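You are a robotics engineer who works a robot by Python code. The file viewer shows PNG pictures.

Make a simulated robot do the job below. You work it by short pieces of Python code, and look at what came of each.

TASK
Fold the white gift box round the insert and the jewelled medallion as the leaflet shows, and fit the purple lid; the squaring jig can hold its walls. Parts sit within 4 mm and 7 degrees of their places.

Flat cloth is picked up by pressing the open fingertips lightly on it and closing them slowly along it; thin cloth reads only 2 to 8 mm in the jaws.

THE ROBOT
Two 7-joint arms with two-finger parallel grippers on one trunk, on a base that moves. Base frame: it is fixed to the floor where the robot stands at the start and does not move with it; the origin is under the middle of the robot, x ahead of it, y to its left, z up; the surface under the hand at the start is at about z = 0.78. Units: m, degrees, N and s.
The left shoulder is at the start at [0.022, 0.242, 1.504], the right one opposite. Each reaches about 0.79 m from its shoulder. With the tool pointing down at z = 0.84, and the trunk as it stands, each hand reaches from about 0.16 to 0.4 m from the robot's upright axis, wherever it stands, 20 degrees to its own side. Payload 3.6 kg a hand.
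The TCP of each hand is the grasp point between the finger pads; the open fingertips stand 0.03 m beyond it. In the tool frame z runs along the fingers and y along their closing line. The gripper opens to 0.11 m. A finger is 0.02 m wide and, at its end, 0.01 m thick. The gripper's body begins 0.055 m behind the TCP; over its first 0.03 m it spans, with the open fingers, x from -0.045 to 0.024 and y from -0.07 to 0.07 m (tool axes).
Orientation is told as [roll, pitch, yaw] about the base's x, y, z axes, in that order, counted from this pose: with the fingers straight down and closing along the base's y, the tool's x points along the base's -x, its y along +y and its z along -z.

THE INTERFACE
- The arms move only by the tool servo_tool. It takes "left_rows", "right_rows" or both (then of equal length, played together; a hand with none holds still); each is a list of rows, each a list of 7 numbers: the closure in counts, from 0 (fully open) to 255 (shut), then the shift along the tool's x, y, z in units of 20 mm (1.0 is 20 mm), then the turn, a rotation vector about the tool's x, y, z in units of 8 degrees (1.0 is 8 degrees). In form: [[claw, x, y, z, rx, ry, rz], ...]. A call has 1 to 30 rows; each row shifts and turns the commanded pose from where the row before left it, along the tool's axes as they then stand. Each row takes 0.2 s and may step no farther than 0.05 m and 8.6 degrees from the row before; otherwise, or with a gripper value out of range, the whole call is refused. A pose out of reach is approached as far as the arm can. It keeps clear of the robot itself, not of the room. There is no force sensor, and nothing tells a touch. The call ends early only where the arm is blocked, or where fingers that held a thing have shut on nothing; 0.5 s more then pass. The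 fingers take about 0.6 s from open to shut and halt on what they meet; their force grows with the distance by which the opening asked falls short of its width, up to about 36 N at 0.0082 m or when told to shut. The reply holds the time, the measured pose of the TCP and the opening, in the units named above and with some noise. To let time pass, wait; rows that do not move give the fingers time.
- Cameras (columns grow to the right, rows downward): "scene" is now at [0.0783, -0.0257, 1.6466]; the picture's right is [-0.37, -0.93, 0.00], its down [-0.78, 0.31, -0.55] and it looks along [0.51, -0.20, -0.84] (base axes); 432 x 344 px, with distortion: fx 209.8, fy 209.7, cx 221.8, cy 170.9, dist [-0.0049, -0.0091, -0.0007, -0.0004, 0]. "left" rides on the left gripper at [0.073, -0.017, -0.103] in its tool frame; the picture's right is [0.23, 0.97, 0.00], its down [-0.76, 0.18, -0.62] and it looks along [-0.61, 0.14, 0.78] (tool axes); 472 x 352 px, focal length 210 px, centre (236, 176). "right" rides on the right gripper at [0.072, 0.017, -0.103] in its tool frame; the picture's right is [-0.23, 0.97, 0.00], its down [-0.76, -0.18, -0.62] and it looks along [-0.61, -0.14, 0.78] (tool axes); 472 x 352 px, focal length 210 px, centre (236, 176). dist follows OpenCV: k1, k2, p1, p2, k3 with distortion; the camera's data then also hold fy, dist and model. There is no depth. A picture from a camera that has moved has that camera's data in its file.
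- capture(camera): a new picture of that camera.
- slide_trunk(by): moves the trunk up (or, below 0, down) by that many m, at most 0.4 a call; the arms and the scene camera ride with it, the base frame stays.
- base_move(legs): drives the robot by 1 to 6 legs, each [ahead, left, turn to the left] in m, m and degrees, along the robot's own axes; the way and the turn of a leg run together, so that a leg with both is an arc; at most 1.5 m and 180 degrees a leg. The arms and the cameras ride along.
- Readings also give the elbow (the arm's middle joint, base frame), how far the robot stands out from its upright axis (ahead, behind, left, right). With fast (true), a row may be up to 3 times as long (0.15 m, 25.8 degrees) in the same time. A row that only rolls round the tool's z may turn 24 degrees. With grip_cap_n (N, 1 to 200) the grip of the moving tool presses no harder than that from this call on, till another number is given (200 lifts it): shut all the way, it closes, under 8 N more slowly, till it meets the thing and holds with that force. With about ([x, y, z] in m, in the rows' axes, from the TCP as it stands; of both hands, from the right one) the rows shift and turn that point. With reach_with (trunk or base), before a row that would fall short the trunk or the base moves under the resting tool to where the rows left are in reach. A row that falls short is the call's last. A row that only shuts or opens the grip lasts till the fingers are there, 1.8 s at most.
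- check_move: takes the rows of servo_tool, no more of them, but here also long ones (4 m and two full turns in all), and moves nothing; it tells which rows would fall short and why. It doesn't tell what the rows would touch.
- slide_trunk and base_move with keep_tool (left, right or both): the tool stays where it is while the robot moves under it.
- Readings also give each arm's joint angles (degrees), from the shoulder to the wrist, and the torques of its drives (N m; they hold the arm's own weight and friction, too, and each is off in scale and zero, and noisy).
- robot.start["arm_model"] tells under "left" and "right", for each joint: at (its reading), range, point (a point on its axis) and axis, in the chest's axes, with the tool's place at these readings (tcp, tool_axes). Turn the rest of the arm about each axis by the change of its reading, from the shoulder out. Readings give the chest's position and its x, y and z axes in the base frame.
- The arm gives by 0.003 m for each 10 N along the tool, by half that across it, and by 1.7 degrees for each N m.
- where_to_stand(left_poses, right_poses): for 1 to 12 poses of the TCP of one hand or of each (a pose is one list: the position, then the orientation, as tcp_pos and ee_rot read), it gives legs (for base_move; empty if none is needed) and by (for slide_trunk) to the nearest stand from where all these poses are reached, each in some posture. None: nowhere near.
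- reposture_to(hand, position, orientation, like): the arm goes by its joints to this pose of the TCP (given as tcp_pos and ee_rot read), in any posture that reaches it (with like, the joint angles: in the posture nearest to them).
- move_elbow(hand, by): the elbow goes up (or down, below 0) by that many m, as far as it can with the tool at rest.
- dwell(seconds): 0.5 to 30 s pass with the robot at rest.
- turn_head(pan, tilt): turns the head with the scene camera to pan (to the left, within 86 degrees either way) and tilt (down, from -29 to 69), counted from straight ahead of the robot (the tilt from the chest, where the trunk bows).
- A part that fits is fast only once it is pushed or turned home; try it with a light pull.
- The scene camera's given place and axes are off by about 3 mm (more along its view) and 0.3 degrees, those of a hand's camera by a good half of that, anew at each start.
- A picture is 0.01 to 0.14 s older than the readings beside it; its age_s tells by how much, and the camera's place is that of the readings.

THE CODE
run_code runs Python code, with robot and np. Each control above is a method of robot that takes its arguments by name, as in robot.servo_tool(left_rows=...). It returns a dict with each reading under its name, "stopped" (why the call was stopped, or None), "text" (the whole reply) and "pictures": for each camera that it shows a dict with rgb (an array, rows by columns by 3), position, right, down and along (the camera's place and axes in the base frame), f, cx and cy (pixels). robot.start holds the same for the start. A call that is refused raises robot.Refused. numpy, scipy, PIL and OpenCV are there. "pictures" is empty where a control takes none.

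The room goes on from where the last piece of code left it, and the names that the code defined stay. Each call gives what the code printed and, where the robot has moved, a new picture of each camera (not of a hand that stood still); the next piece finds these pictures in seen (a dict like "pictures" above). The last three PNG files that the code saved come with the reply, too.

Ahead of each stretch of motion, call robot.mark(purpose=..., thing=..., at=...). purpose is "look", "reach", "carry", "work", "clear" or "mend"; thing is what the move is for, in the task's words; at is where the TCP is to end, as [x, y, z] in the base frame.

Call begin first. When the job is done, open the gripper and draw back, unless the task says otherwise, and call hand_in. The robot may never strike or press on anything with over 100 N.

Request:
begin()

```text
The code runs in /workdir/runs/start0.
time: 0.0
left_tcp_pos: [0.4021, 0.09, 1.114]
left_ee_rot: [0.1, 0.0, 0.0]
left_width: 0.1099
left_joint angles: [19.2, -5.7, -22.3, 93.2, 62.7, -148.3, 84.2]
left_joint torques: [11.15, -4.31, 0.6, 5.71, 0.02, -0.04, 0.04]
left_elbow: [0.1473, 0.1984, 1.2202]
right_tcp_pos: [0.3925, -0.2997, 1.0497]
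right_ee_rot: [0.0, 0.0, 0.0]
right_width: 0.11
right_joint angles: [13.5, -7.6, 19.2, 92.1, 122.8, 127.8, 114.7]
right_joint torques: [8.89, 0.94, -2.22, 5.87, 0.01, -0.22, 0.19]
right_elbow: [0.1207, -0.2086, 1.2099]
trunk travel left (down, up): [-0.617, 0.146]
robot x, y, heading: [0.0003, 0.0017, -0.2]
stands out: [0.45, 0.27, 0.3, 0.371]
chest position: [0.0027, -0.0012, 1.5029]
chest axes: [[1.0, 0.0, -0.0057], [0.0, 1.0, 0.0001], [0.0057, -0.0001, 1.0]]
head pan, tilt: [-21.5, 56.8]
at 0 s; pictures: scene, right, left
```

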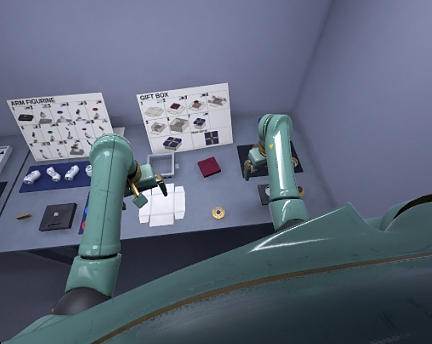

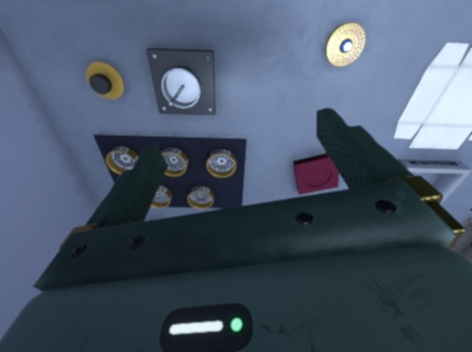

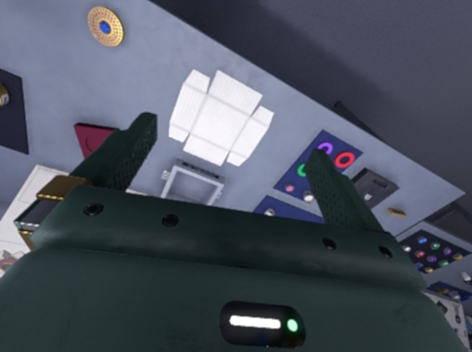

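```python
from PIL import Image
import cv2, json
print(robot.start.keys())
P=robot.start['pictures']
for k,v in P.items():
    print(k,{a:(b if a!='rgb' else b.shape) for a,b in v.items()})
def crop(p,box,s,name):
    im=Image.fromarray(p['rgb'] if isinstance(p,dict) else p).crop(box)
    im=im.resize((int(im.width*s),int(im.height*s)),Image.LANCZOS); im.save(name)
crop(P['scene'],(125,75,245,160),9,'a.png')
crop(P['scene'],(100,130,260,240),7,'b.png')
print(robot.start['arm_model'])
```

```text
dict_keys(['stopped', 'text', 'time', 'left_tcp_pos', 'left_ee_rot', 'left_width', 'left_joint angles', 'left_joint torques', 'left_elbow', 'right_tcp_pos', 'right_ee_rot', 'right_width', 'right_joint angles', 'right_joint torques', 'right_elbow', 'trunk travel left (down, up)', 'robot x, y, heading', 'stands out', 'chest position', 'chest axes', 'head pan, tilt', 'pictures', 'arm_model'])
scene {'position': array([ 0.0783, -0.0257,  1.6466]), 'right': array([-3.660e-01, -9.306e-01,  1.000e-04]), 'down': array([-0.7789,  0.3063, -0.5472]), 'along': array([ 0.5092, -0.2003, -0.837 ]), 'f': 209.8, 'cx': 221.8, 'cy': 170.9, 'fy': 209.7, 'dist': array([-0.0049, -0.0091, -0.0007, -0.0004,  0.    ]), 'model': 'radial', 'age_s': 0.023, 'rgb': (344, 432, 3)}
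right {'position': array([ 0.3208, -0.2843,  1.1531]), 'right': array([ 2.287e-01,  9.735e-01, -2.000e-04]), 'down': array([ 0.7621, -0.1789,  0.6222]), 'along': array([ 0.6058, -0.1425, -0.7828]), 'f': 209.6, 'cx': 236.0, 'cy': 176.0, 'age_s': 0.037, 'rgb': (352, 472, 3)}
left {'position': array([0.3294, 0.0724, 1.2173]), 'right': array([-0.2277,  0.9738,  0.0014]), 'down': array([0.7627, 0.1775, 0.6218]), 'along': array([ 0.6053,  0.1426, -0.7832]), 'f': 209.6, 'cx': 236.0, 'cy': 176.0, 'age_s': 0.016, 'rgb': (352, 472, 3)}
{'left': {'at': [19.21, -5.74, -22.29, 93.17, 62.66, -148.34, 84.22], 'range': [[-66.0, 170.0], [-23.0, 147.0], [-147.0, 147.0], [2.0, 144.0], [-164.0, 164.0], [-164.0, 164.0], [-172.0, 172.0]], 'point': [[0.0195, 0.1738, 0.0002], [0.0195, 0.2418, 0.0002], [0.0502, 0.2324, -0.0877], [0.1469, 0.1996, -0.2829], [0.2354, 0.1619, -0.2736], [0.4002, 0.0892, -0.1968], [0.4005, 0.0892, -0.2518]], 'axis': [[0.0, -1.0, 0.0001], [0.9442, 0.0, 0.3294], [-0.3277, 0.1, 0.9395], [-0.3885, -0.9207, -0.0375], [-0.8417, 0.3712, -0.3921], [-0.8639, -0.0877, 0.496], [-0.0049, -0.0002, 1.0]], 'slides': [False, False, False, False, False, False, False], 'tcp': [0.4011, 0.0892, -0.3868], 'tool_axes': [[-1.0, -0.0004, -0.0049], [-0.0004, 1.0, 0.0002], [0.0049, 0.0002, -1.0]]}, 'right': {'at': [13.49, -7.65, 19.18, 92.13, 122.81, 127.76, 114.68], 'range': [[-66.0, 170.0], [-23.0, 147.0], [-147.0, 147.0], [2.0, 144.0], [-164.0, 164.0], [-164.0, 164.0], [-172.0, 172.0]], 'point': [[0.0195, -0.1736, 0.0003], [0.0195, -0.2416, 0.0003], [0.0412, -0.2292, -0.0899], [0.1188, -0.2096, -0.2952], [0.2113, -0.2365, -0.3034], [0.3913, -0.3012, -0.2615], [0.3916, -0.3012, -0.3165]], 'axis': [[0.0, -1.0, 0.0001], [-0.9723, 0.0, -0.2336], [0.2315, 0.133, -0.9637], [-0.2901, -0.9361, -0.1989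], [0.9193, -0.3303, 0.2139], [0.7895, 0.3619, -0.4957], [0.0055, 0.0003, -1.0]], 'slides': [False, False, False, False, False, False, False], 'tcp': [0.3924, -0.3012, -0.4515], 'tool_axes': [[-1.0, -0.0003, -0.0055], [-0.0003, 1.0, 0.0003], [0.0055, 0.0003, -1.0]]}}
at 0 s; pictures: a.png, b.png
```

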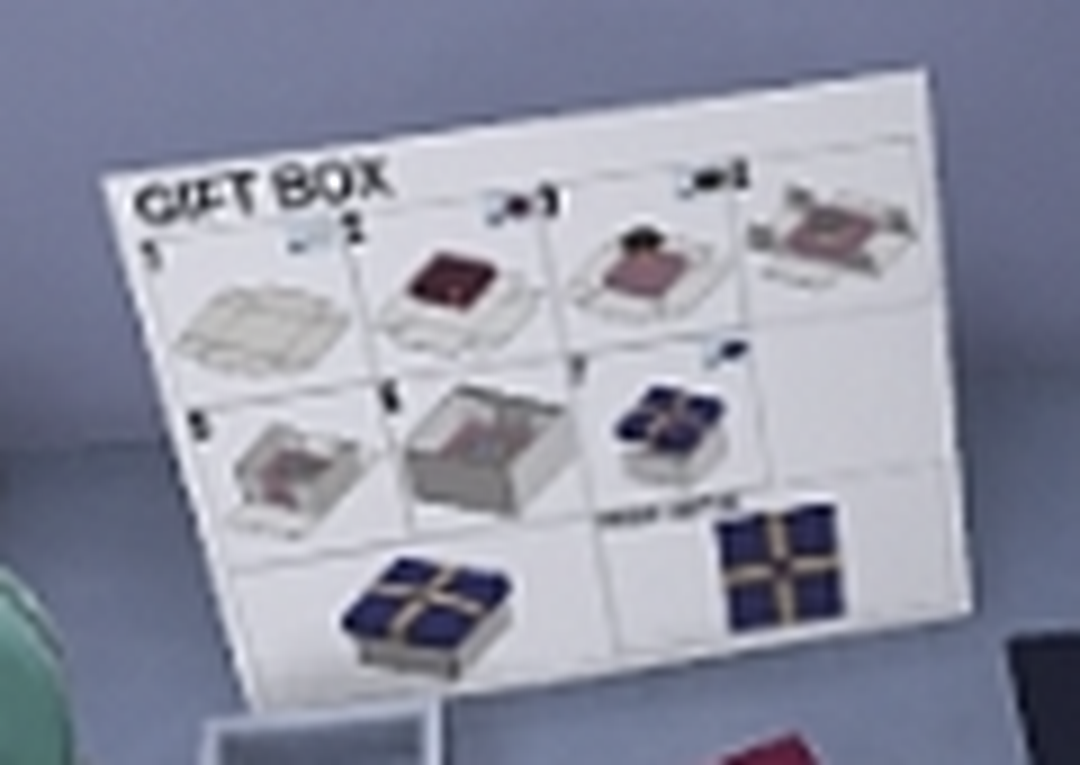

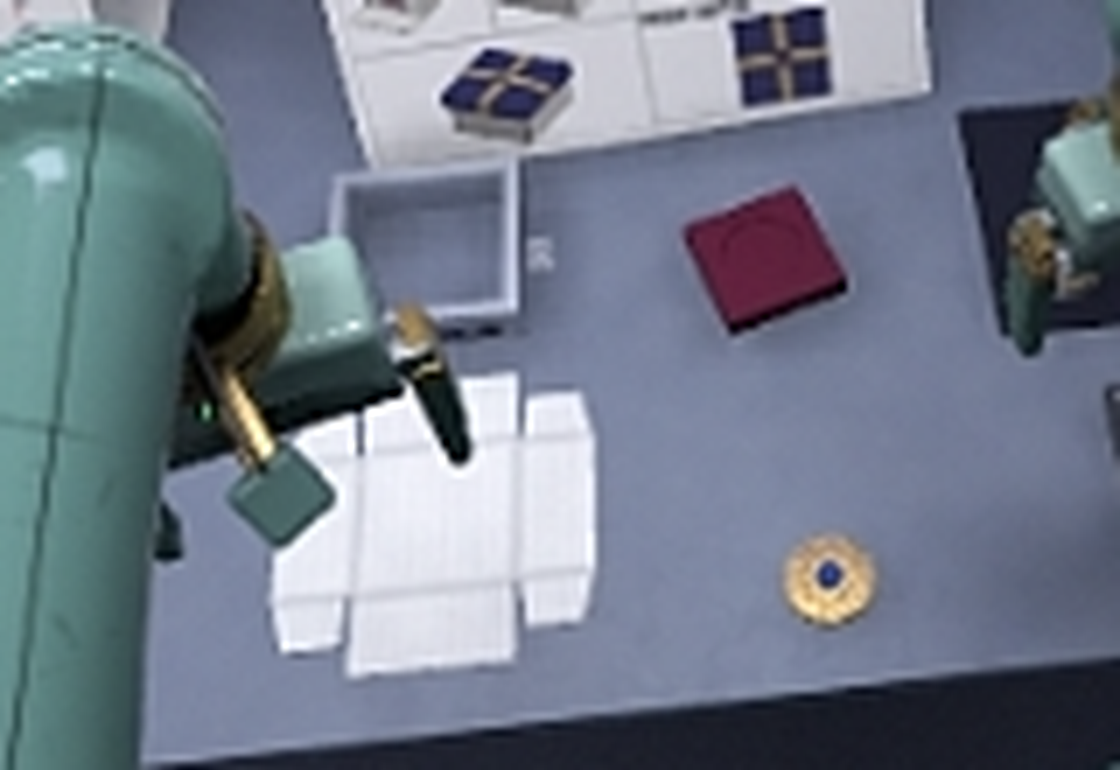

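```python
def cap(c,n=6):
    ps=[robot.capture(camera=c)['pictures'][c] for i in range(n)]
    p=dict(ps[-1]); p['rgb']=np.clip(np.mean([q['rgb'].astype(float) for q in ps],0)+.5,0,255).astype(np.uint8)
    for k in ['position','right','down','along']: p[k]=np.mean([q[k] for q in ps],0)
    return p
S0=cap('scene');L0=cap('left');R0=cap('right')
crop(S0,(0,60,330,260),4,'a.png')
crop(L0,(0,0,472,300),3,'b.png')
crop(R0,(0,0,472,300),3,'c.png')
```

```text
at 0 s; pictures: a.png, b.png, c.png
```

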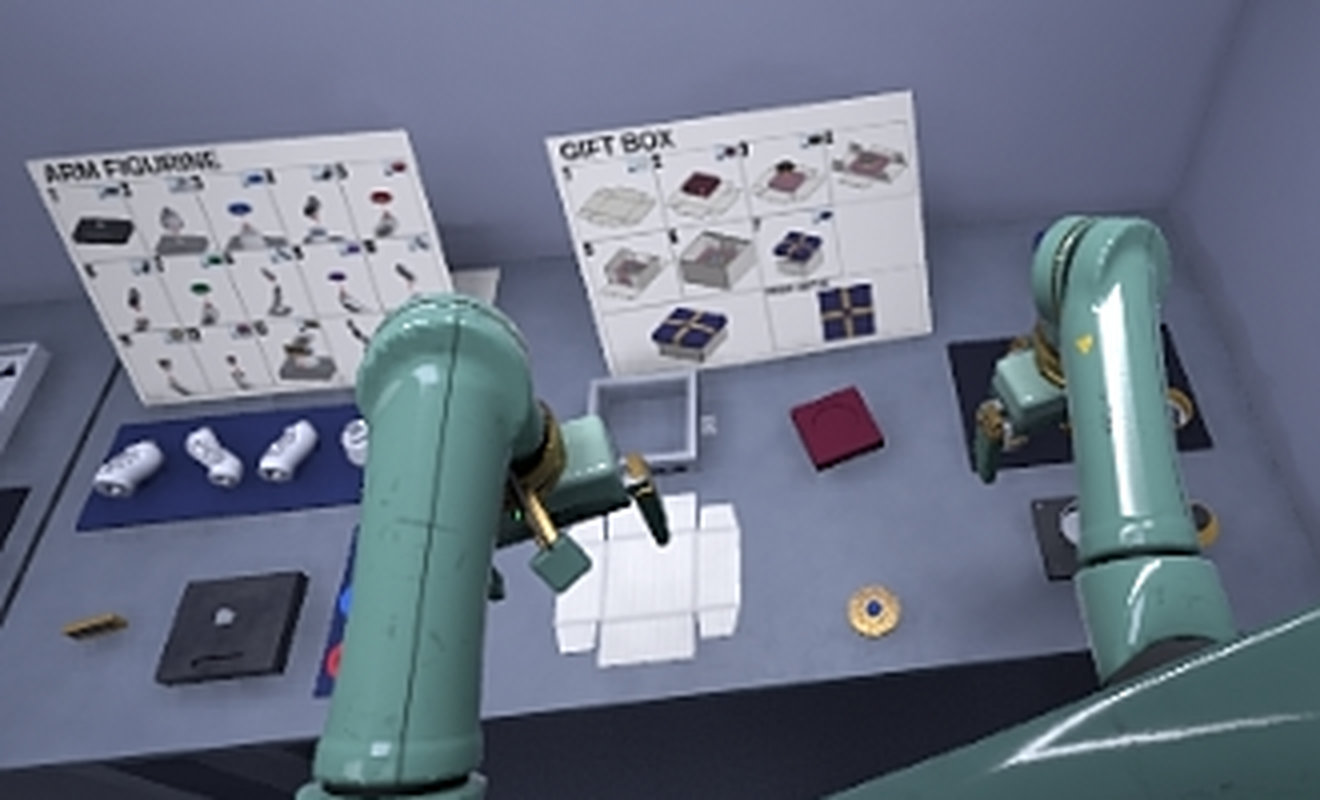

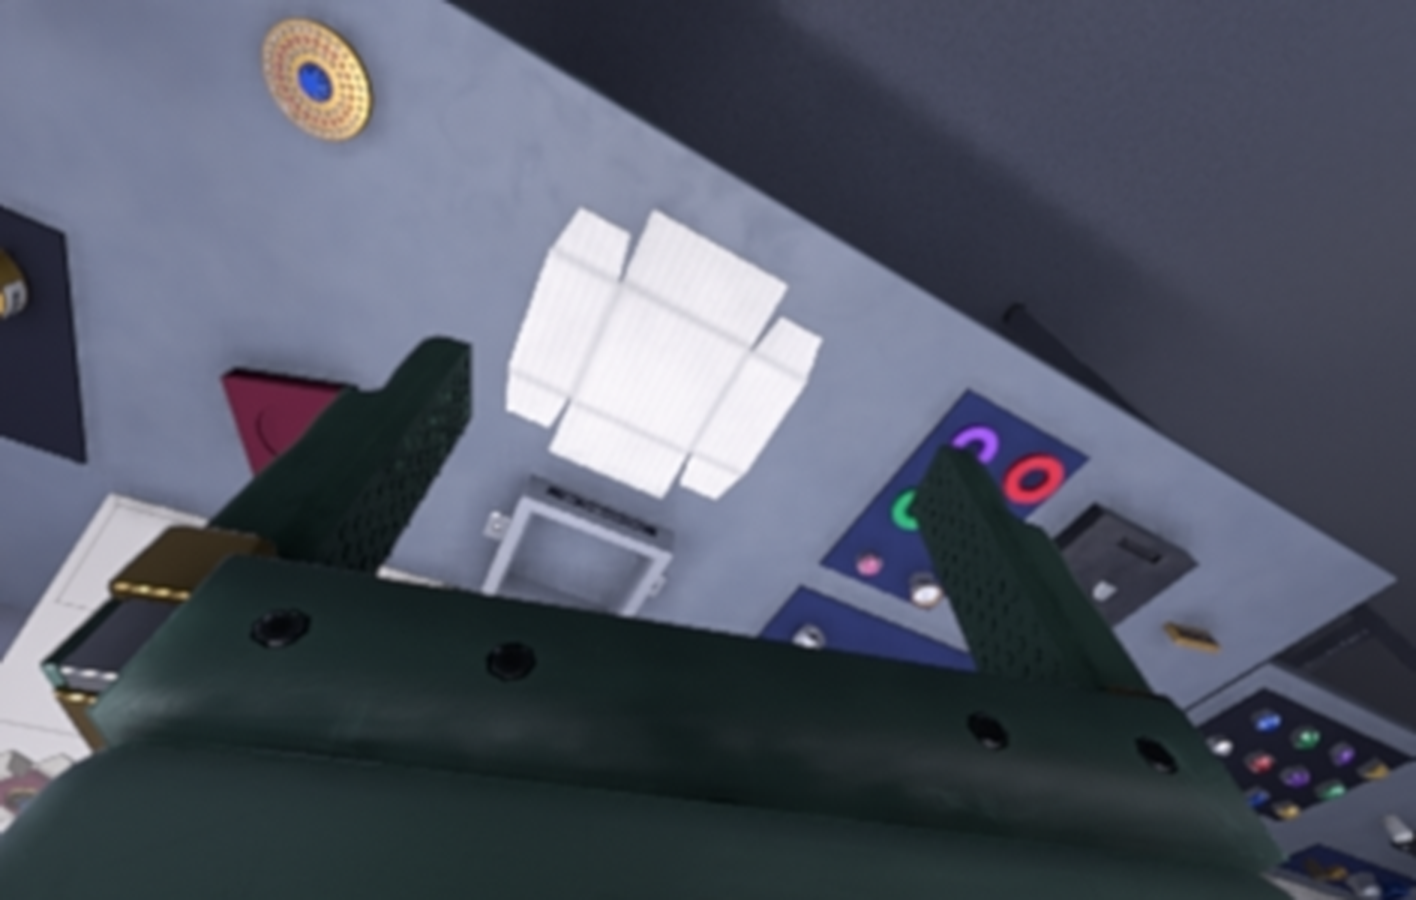

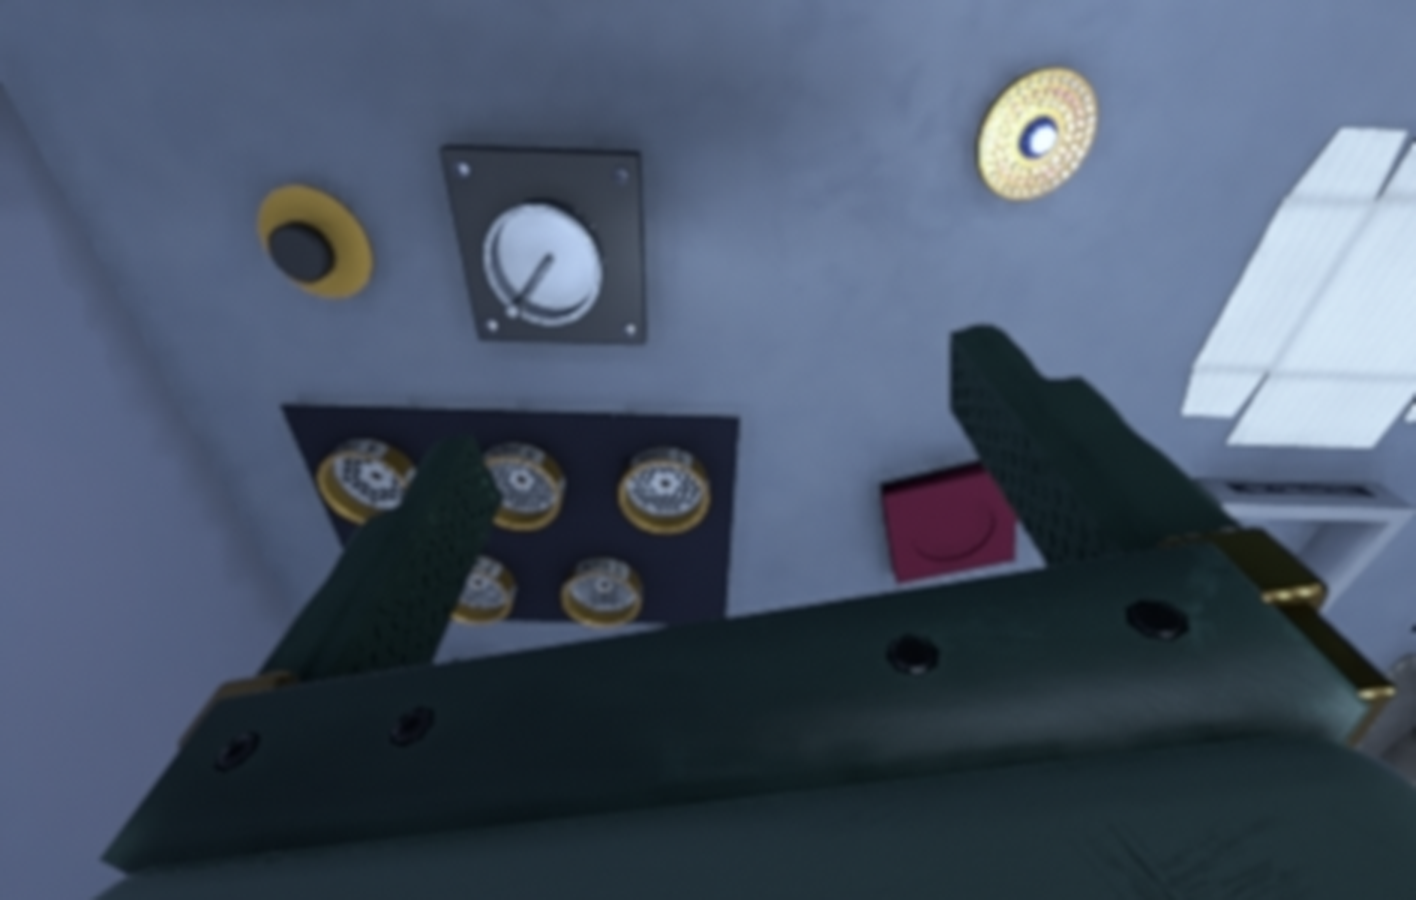

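```python
def proj(p,X):
    X=np.asarray(X,float); d=X-p['position']
    z=d@p['along']; x=d@p['right']/z; y=d@p['down']/z
    if 'dist' in p:
        k1,k2,p1,p2,k3=p['dist']; r2=x*x+y*y; rad=1+k1*r2+k2*r2*r2+k3*r2**3
        x,y=x*rad+2*p1*x*y+p2*(r2+2*x*x), y*rad+p1*(r2+2*y*y)+2*p2*x*y
    return np.stack([p['cx']+p['f']*x,p['cy']+p.get('fy',p['f'])*y],-1)
def ray(p,u,v):
    x=(u-p['cx'])/p['f']; y=(v-p['cy'])/p.get('fy',p['f'])
    if 'dist' in p:
        x,y=cv2.undistortPoints(np.array([[[x,y]]],float),np.eye(3),np.array(p['dist'],float)).ravel()
    d=p['along']+x*p['right']+y*p['down']; return d/np.linalg.norm(d)
def onz(p,u,v,z):
    d=ray(p,u,v); return p['position']+d*(z-p['position'][2])/d[2]
def tri(obs):
    A=np.zeros((3,3));b=np.zeros(3)
    for p,u,v in obs:
        d=ray(p,u,v);M=np.eye(3)-np.outer(d,d);A+=M;b+=M@p['position']
    X=np.linalg.solve(A,b)
    return X,[np.round(proj(p,X)-[u,v],2) for p,u,v in obs]
from PIL import ImageDraw
def ortho(p,z,xr,yr,res,name=None,grid=0.05,off=0.0):
    xs=np.arange(xr[1],xr[0],-res); ys=np.arange(yr[1],yr[0],-res)
    X=np.stack([*np.meshgrid(xs,ys,indexing='ij'),np.full((len(xs),len(ys)),z)],-1)
    uv=(proj(p,X)-off).astype(np.float32)
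    uv[((X-p['position'])@p['along'])<=0.01]=-100
    im=cv2.remap(p['rgb'],uv[...,0],uv[...,1],cv2.INTER_CUBIC)
    I=Image.fromarray(im)
    if grid:
        D=ImageDraw.Draw(I,'RGBA')
        for x in np.arange(np.ceil(xr[0]/grid)*grid,xr[1],grid):
            r=(xr[1]-x)/res; D.line([(0,r),(I.width,r)],fill=(255,255,0,70)); D.text((2,r),f'{x:.3f}',fill=(255,60,0,255))
        for y in np.arange(np.ceil(yr[0]/grid)*grid,yr[1],grid):
            c=(yr[1]-y)/res; D.line([(c,0),(c,I.height)],fill=(255,255,0,70)); D.text((c+2,2),f'{y:.3f}',fill=(255,60,0,255))
    if name: I.save(name)
    return I
ortho(S0,0.78,(0.1,1.0),(-0.8,0.6),0.001,'a.png',0.1)
ortho(L0,0.78,(0.15,0.7),(-0.3,0.35),0.0006,'b.png')
ortho(R0,0.78,(0.15,0.7),(-0.3,0.35),0.0006,'c.png')
```

```text
at 0 s; pictures: a.png, b.png, c.png
```

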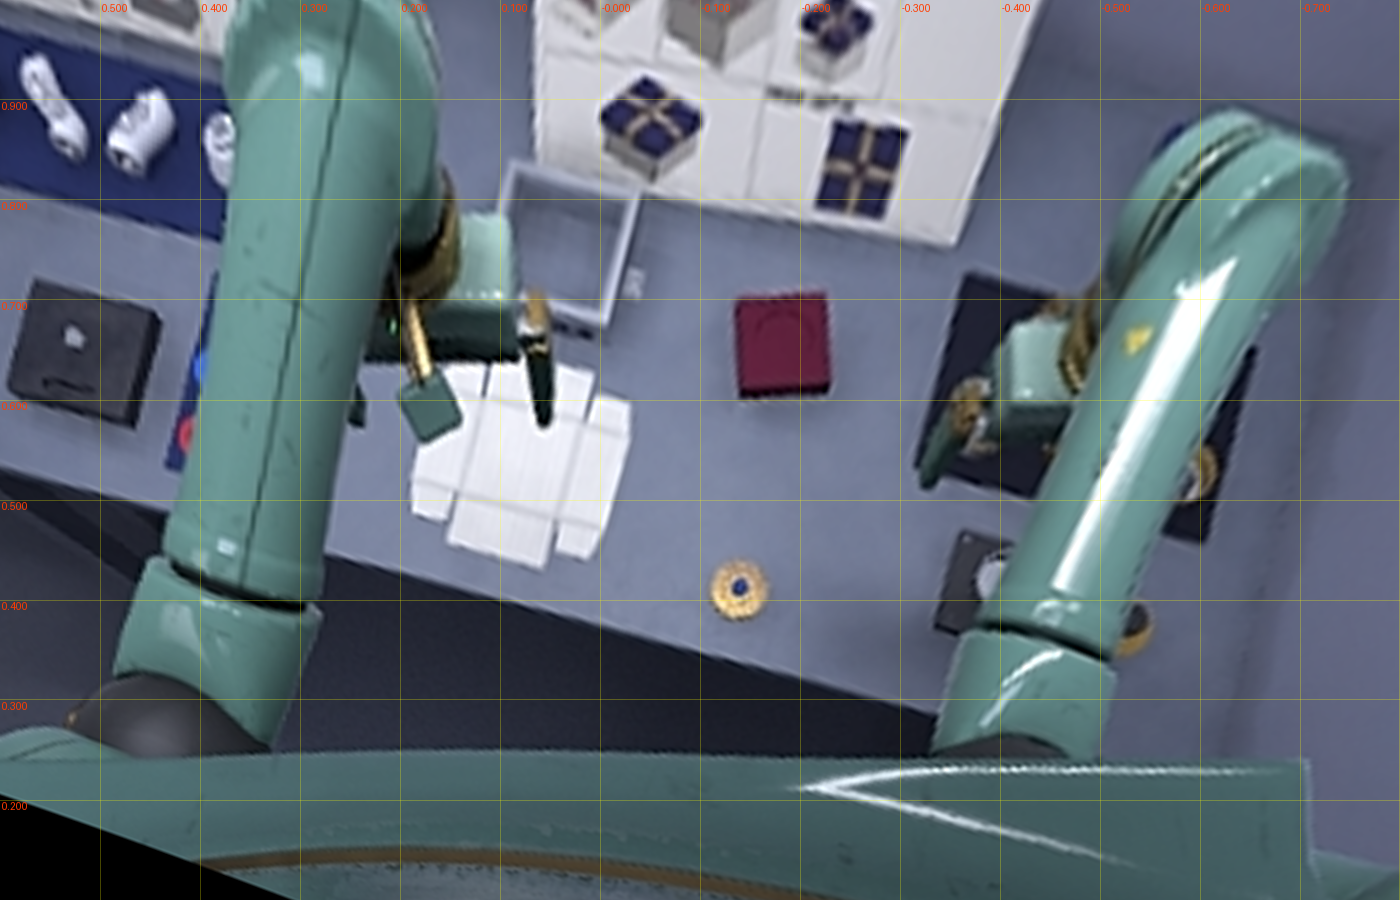

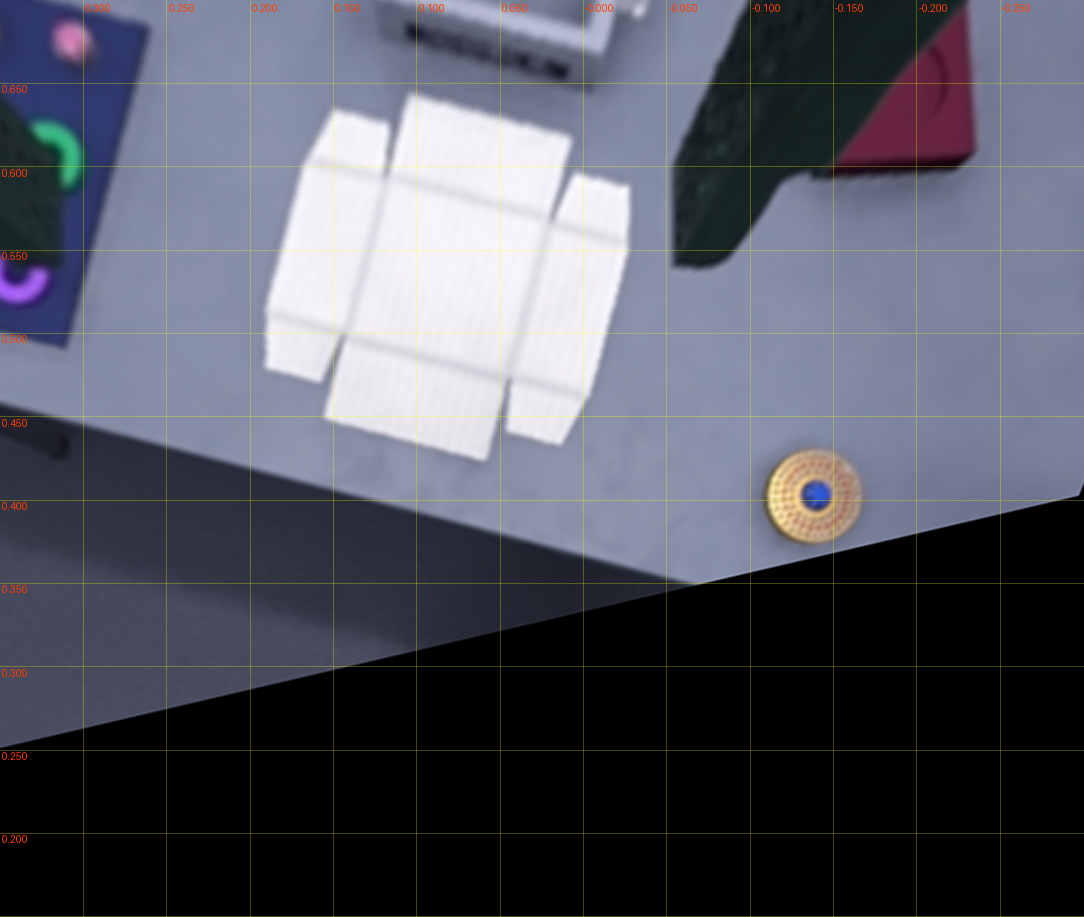

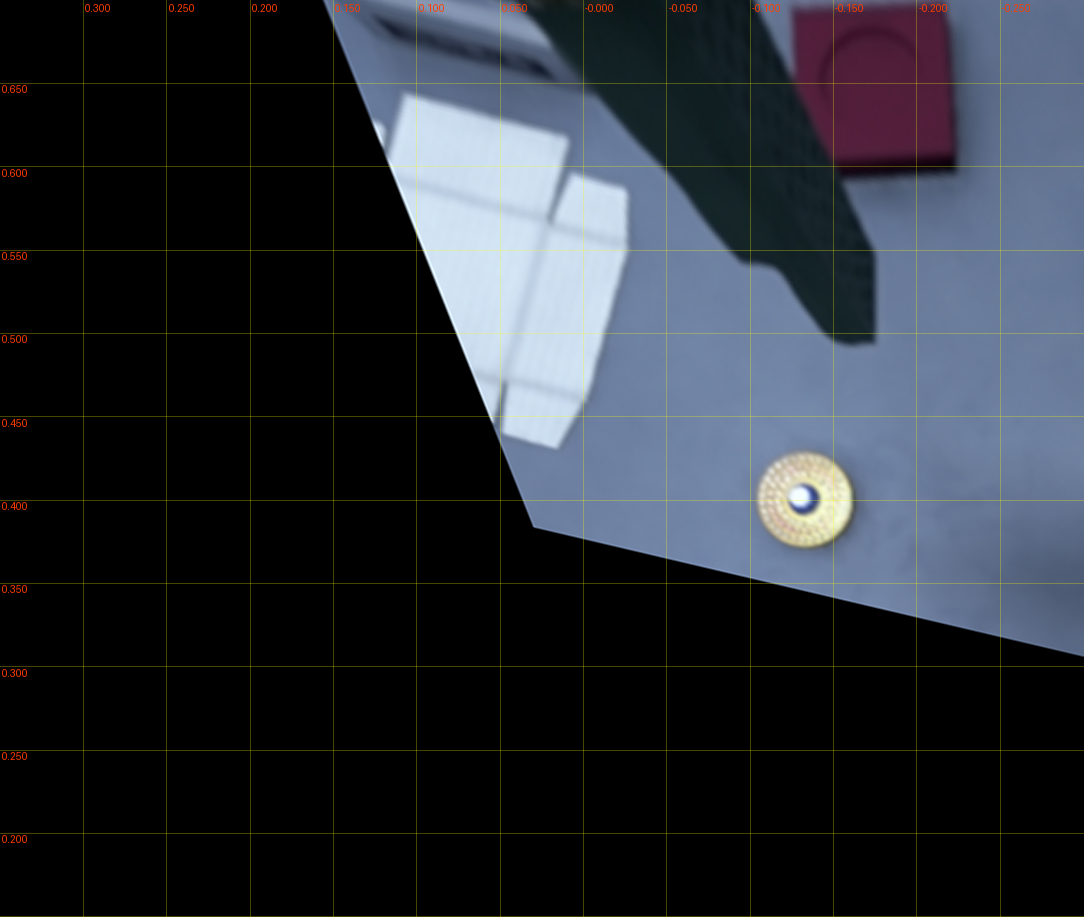

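```python
def wts(**k):
    try:
        r=robot.where_to_stand(**k); print(r['text'])
    except Exception as e: print('ERR',e)
ins=[0.64,-0.175,0.81,0,0,0]; bl=[0.533,0.083,0.81,0,0,-15]; jig=[0.72,0.035,0.82,0,0,-15]; med=[0.40,-0.135,0.81,0,0,0]
wts(right_poses=[ins,bl,med])
wts(right_poses=[ins,bl,med,jig])
wts(right_poses=[ins,bl,med,jig],left_poses=[bl,jig])
wts(right_poses=[[0.8,-0.6,0.81,0,0,-15]])
wts(right_poses=[jig])
print(robot.start['text'])
crop(S0,(240,100,310,150),14,'a.png')
crop(S0,(95,110,145,150),18,'b.png')
```

```text
legs: []
by: -0.6
legs: [[0.225, 0.225, 0.0]]
by: -0.3
legs: [[0.3, 0.225, 0.0], [0.0, 0.0, -15.0]]
by: -0.3
legs: [[0.15, -0.3, 0.0], [0.0, 0.0, 30.0]]
by: -0.4
legs: [[0.225, 0.075, 0.0]]
by: -0.4
time: 0.0
left_tcp_pos: [0.4021, 0.09, 1.114]
left_ee_rot: [0.1, 0.0, 0.0]
left_width: 0.1099
left_joint angles: [19.2, -5.7, -22.3, 93.2, 62.7, -148.3, 84.2]
left_joint torques: [11.15, -4.31, 0.6, 5.71, 0.02, -0.04, 0.04]
left_elbow: [0.1473, 0.1984, 1.2202]
right_tcp_pos: [0.3925, -0.2997, 1.0497]
right_ee_rot: [0.0, 0.0, 0.0]
right_width: 0.11
right_joint angles: [13.5, -7.6, 19.2, 92.1, 122.8, 127.8, 114.7]
right_joint torques: [8.89, 0.94, -2.22, 5.87, 0.01, -0.22, 0.19]
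right_elbow: [0.1207, -0.2086, 1.2099]
trunk travel left (down, up): [-0.617, 0.146]
robot x, y, heading: [0.0003, 0.0017, -0.2]
stands out: [0.45, 0.27, 0.3, 0.371]
chest position: [0.0027, -0.0012, 1.5029]
chest axes: [[1.0, 0.0, -0.0057], [0.0, 1.0, 0.0001], [0.0057, -0.0001, 1.0]]
head pan, tilt: [-21.5, 56.8]
at 0 s; pictures: scene, a.png, b.png
```

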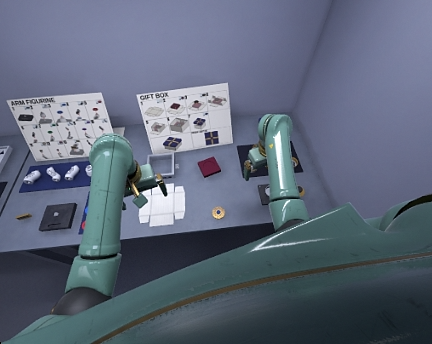

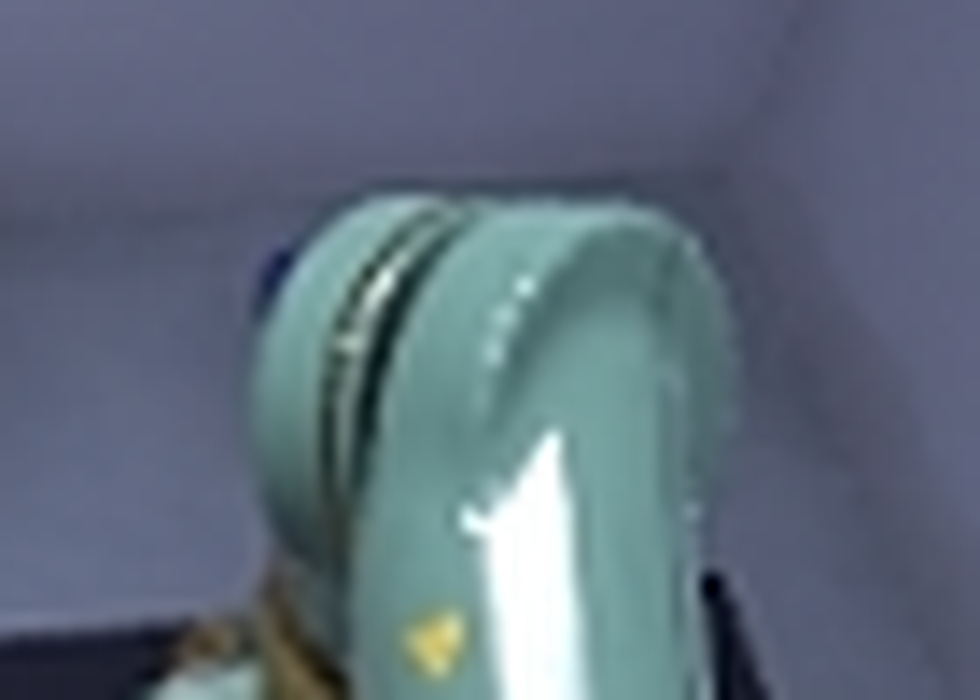

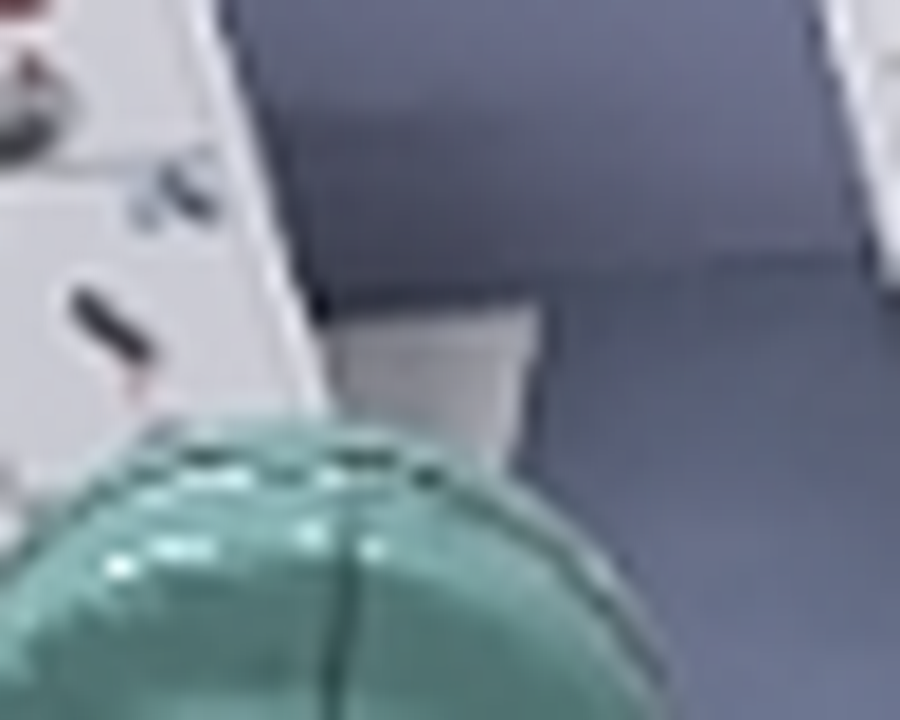

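```python
ortho(L0,0.78,(0.2,1.2),(-0.7,1.3),0.0015,'b.png',0.1)
ortho(R0,0.78,(0.1,1.1),(-0.9,0.4),0.001,'c.png',0.1)
crop(S0,(0,0,432,344),3,'a.png')
```

```text
at 0 s; pictures: b.png, c.png, a.png
```

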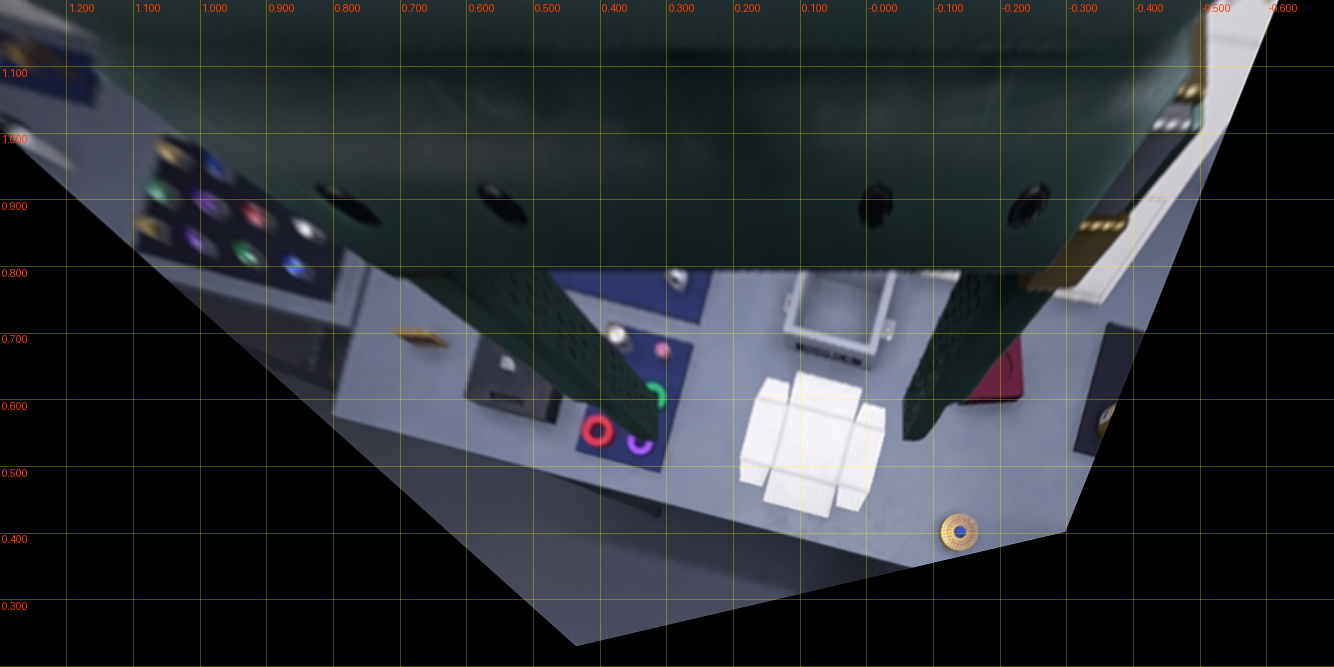

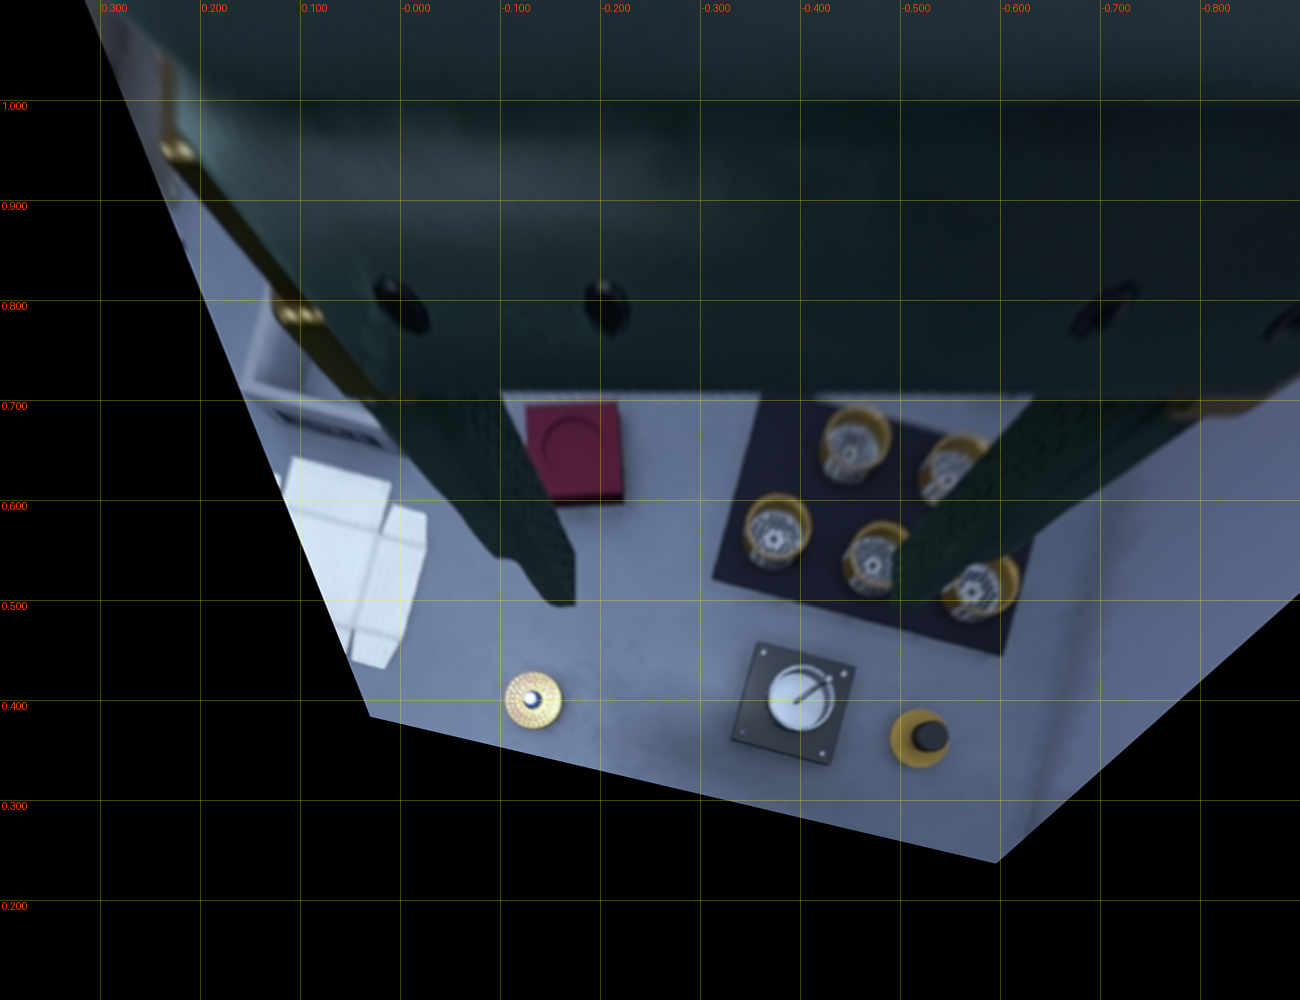

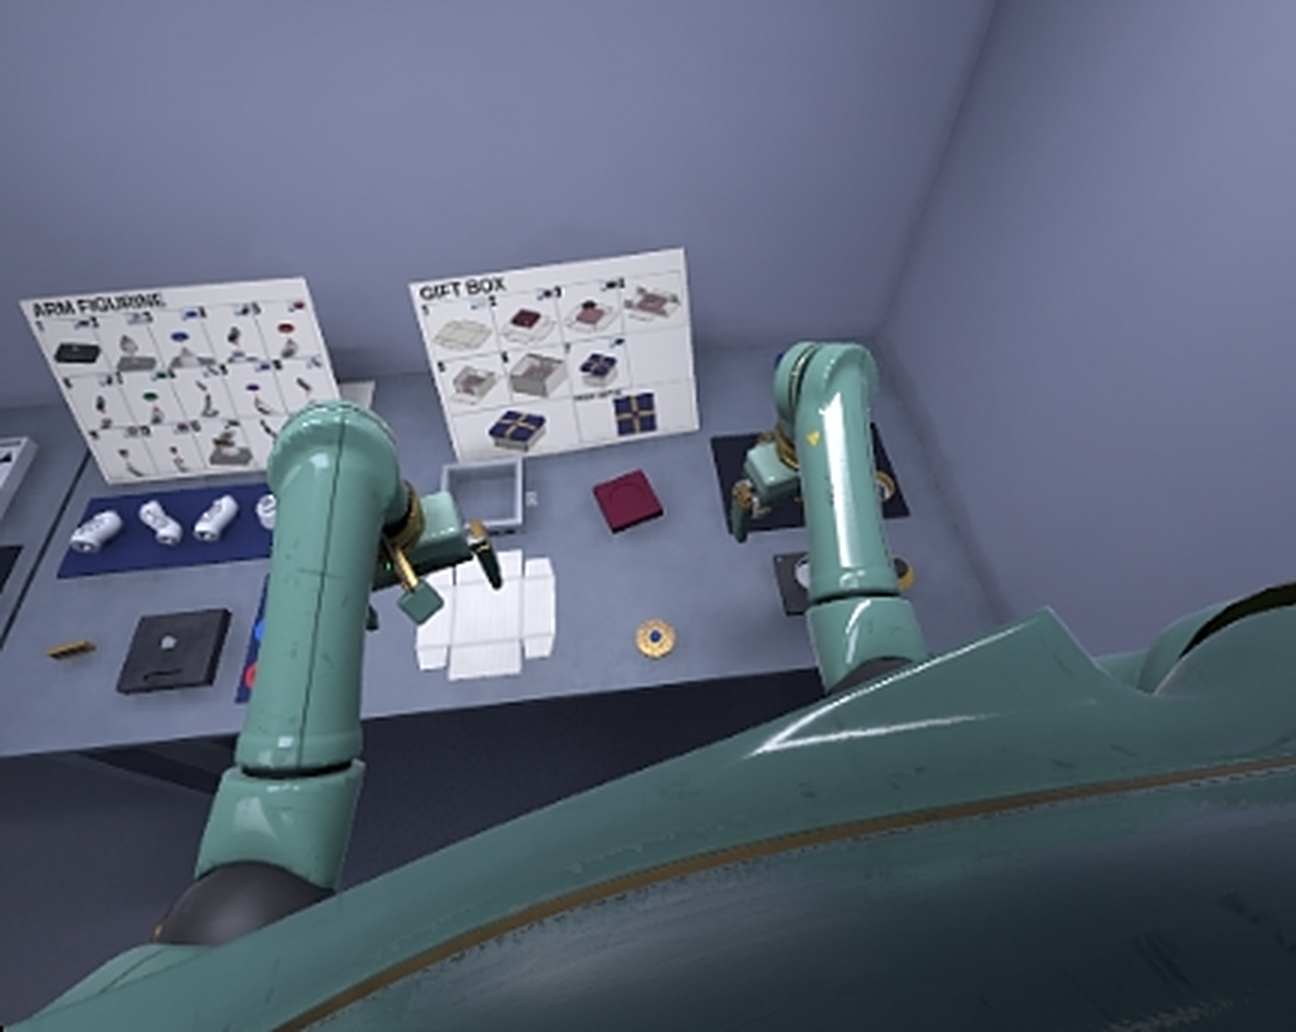

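```python
from scipy.spatial.transform import Rotation as Ro, Slerp
R0m=np.diag([-1.,1.,-1.])
def Rof(rpy): return Ro.from_euler('xyz',rpy,degrees=True).as_matrix()@R0m
def rpy(R): return Ro.from_matrix(R@R0m.T).as_euler('xyz',degrees=True)
ST=dict(robot.start)
def upd(r,show=True):
    global ST
    ST.update({k:v for k,v in r.items()})
    if show: print(r['text'])
    return r
robot.mark(purpose='reach',thing='insert',at=[0.39,-0.30,0.97])
r=upd(robot.slide_trunk(by=-0.08),False)
r=upd(robot.slide_trunk(by=-0.22,keep_tool='both'))
```

```text
time: 2.3
left_tcp_pos: [0.402, 0.0885, 1.0345]
left_ee_rot: [0.1, 0.0, 0.0]
left_width: 0.1099
left_joint angles: [18.9, -7.4, -20.7, 95.2, 63.4, -152.3, 85.6]
left_joint torques: [11.34, -4.16, 0.04, 5.42, -0.07, 0.03, 0.0]
left_elbow: [0.1499, 0.1914, 1.1332]
left hand out of reach, approached as far as the arm can: row 1
right_tcp_pos: [0.3921, -0.3012, 0.9697]
right_ee_rot: [0.0, 0.0, 0.0]
right_width: 0.11
right_joint angles: [13.4, -7.2, 18.3, 94.3, 121.8, 130.5, 113.4]
right_joint torques: [8.77, 0.94, -2.04, 5.37, 0.09, -0.3, 0.25]
right_elbow: [0.1197, -0.2118, 1.1199]
trunk travel left (down, up): [-0.528, 0.235]
robot x, y, heading: [0.0003, 0.0017, -0.2]
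stands out: [0.45, 0.27, 0.301, 0.371]
chest position: [0.0083, -0.0002, 1.4177]
chest axes: [[0.9998, 0.0, -0.0196], [0.0, 1.0, 0.0002], [0.0196, -0.0002, 0.9998]]
head pan, tilt: [-21.5, 56.8]
at 2 s; pictures: scene, right, left
```

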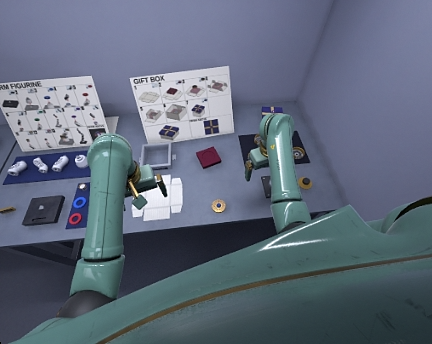

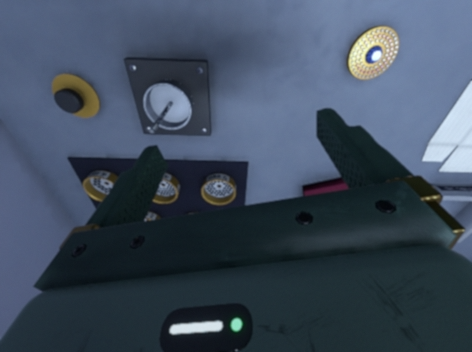

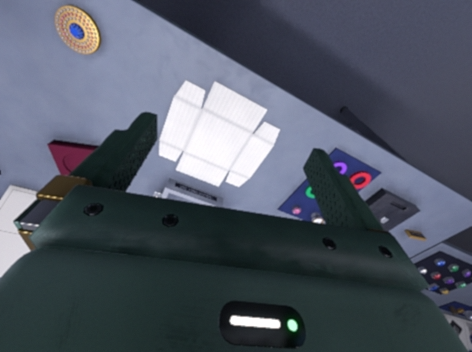

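```python
S1=cap('scene');L1=cap('left');R1=cap('right')
crop(S1,(240,90,310,140),14,'a.png')
ortho(S1,0.78,(0.2,1.1),(-0.8,0.6),0.001,'b.png',0.1)
crop(S1,(120,60,245,150),9,'c.png')
AM=robot.start['arm_model']
def fk(h,q,chest=None):
    m=AM[h]; T=np.eye(4); pts=[]; axs=[]
    for i in range(7):
        a=np.array(m['axis'][i]);a=a/np.linalg.norm(a);p=np.array(m['point'][i])
        pts.append(T[:3,:3]@p+T[:3,3]); axs.append(T[:3,:3]@a)
        R=Ro.from_rotvec(a*np.radians(q[i]-m['at'][i])).as_matrix()
        Ti=np.eye(4);Ti[:3,:3]=R;Ti[:3,3]=p-R@p;T=T@Ti
    tcp=T[:3,:3]@np.array(m['tcp'])+T[:3,3]; Rt=T[:3,:3]@np.array(m['tool_axes']).T
    if chest is None: chest=(np.array(ST['chest position']),np.array(ST['chest axes']).T)
    c,C=chest
    return c+C@tcp,C@Rt,c+np.array(pts)@C.T,np.array(axs)@C.T
for h in ['left','right']:
    t,R,pts,axs=fk(h,ST[h+'_joint angles']); print(t.round(4),rpy(R).round(1),pts[3].round(4))
def chk(**k):
    try:
        r=robot.check_move(**k); print(r['text']); return r
    except Exception as e: print('ERR',e)
r=chk(left_rows=[[0,0,0,-5,0,0,0]]); print(r.keys())
r=chk(left_rows=[[0,0,8,4,0,0,0],[0,0,0,-10,0,0,0]])
r=chk(right_rows=[[0,0,0,-10,0,0,0]])
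r=chk(right_rows=[[0,-5,0,-10,0,0,0]])
```

```text
[0.4025 0.0893 1.0352] [-0.   0.   0.1] [0.148  0.1913 1.1326]
[ 0.3933 -0.301   0.97  ] [0. 0. 0.] [ 0.121  -0.2118  1.1199]
every row is in reach
dict_keys(['stopped', 'text', 'every row is in reach', 'pictures'])
every row is in reach
right hand would fall short: row 1 (row 1: joint 5, 6 at its end (1 is at the shoulder); short by 0.008 m and 0.0 degrees; another posture of the arm reaches the last pose; with reach_with the robot looks for a place from which the rows are in reach)
every row is in reach
at 2 s; pictures: scene, a.png, b.png, c.png
```

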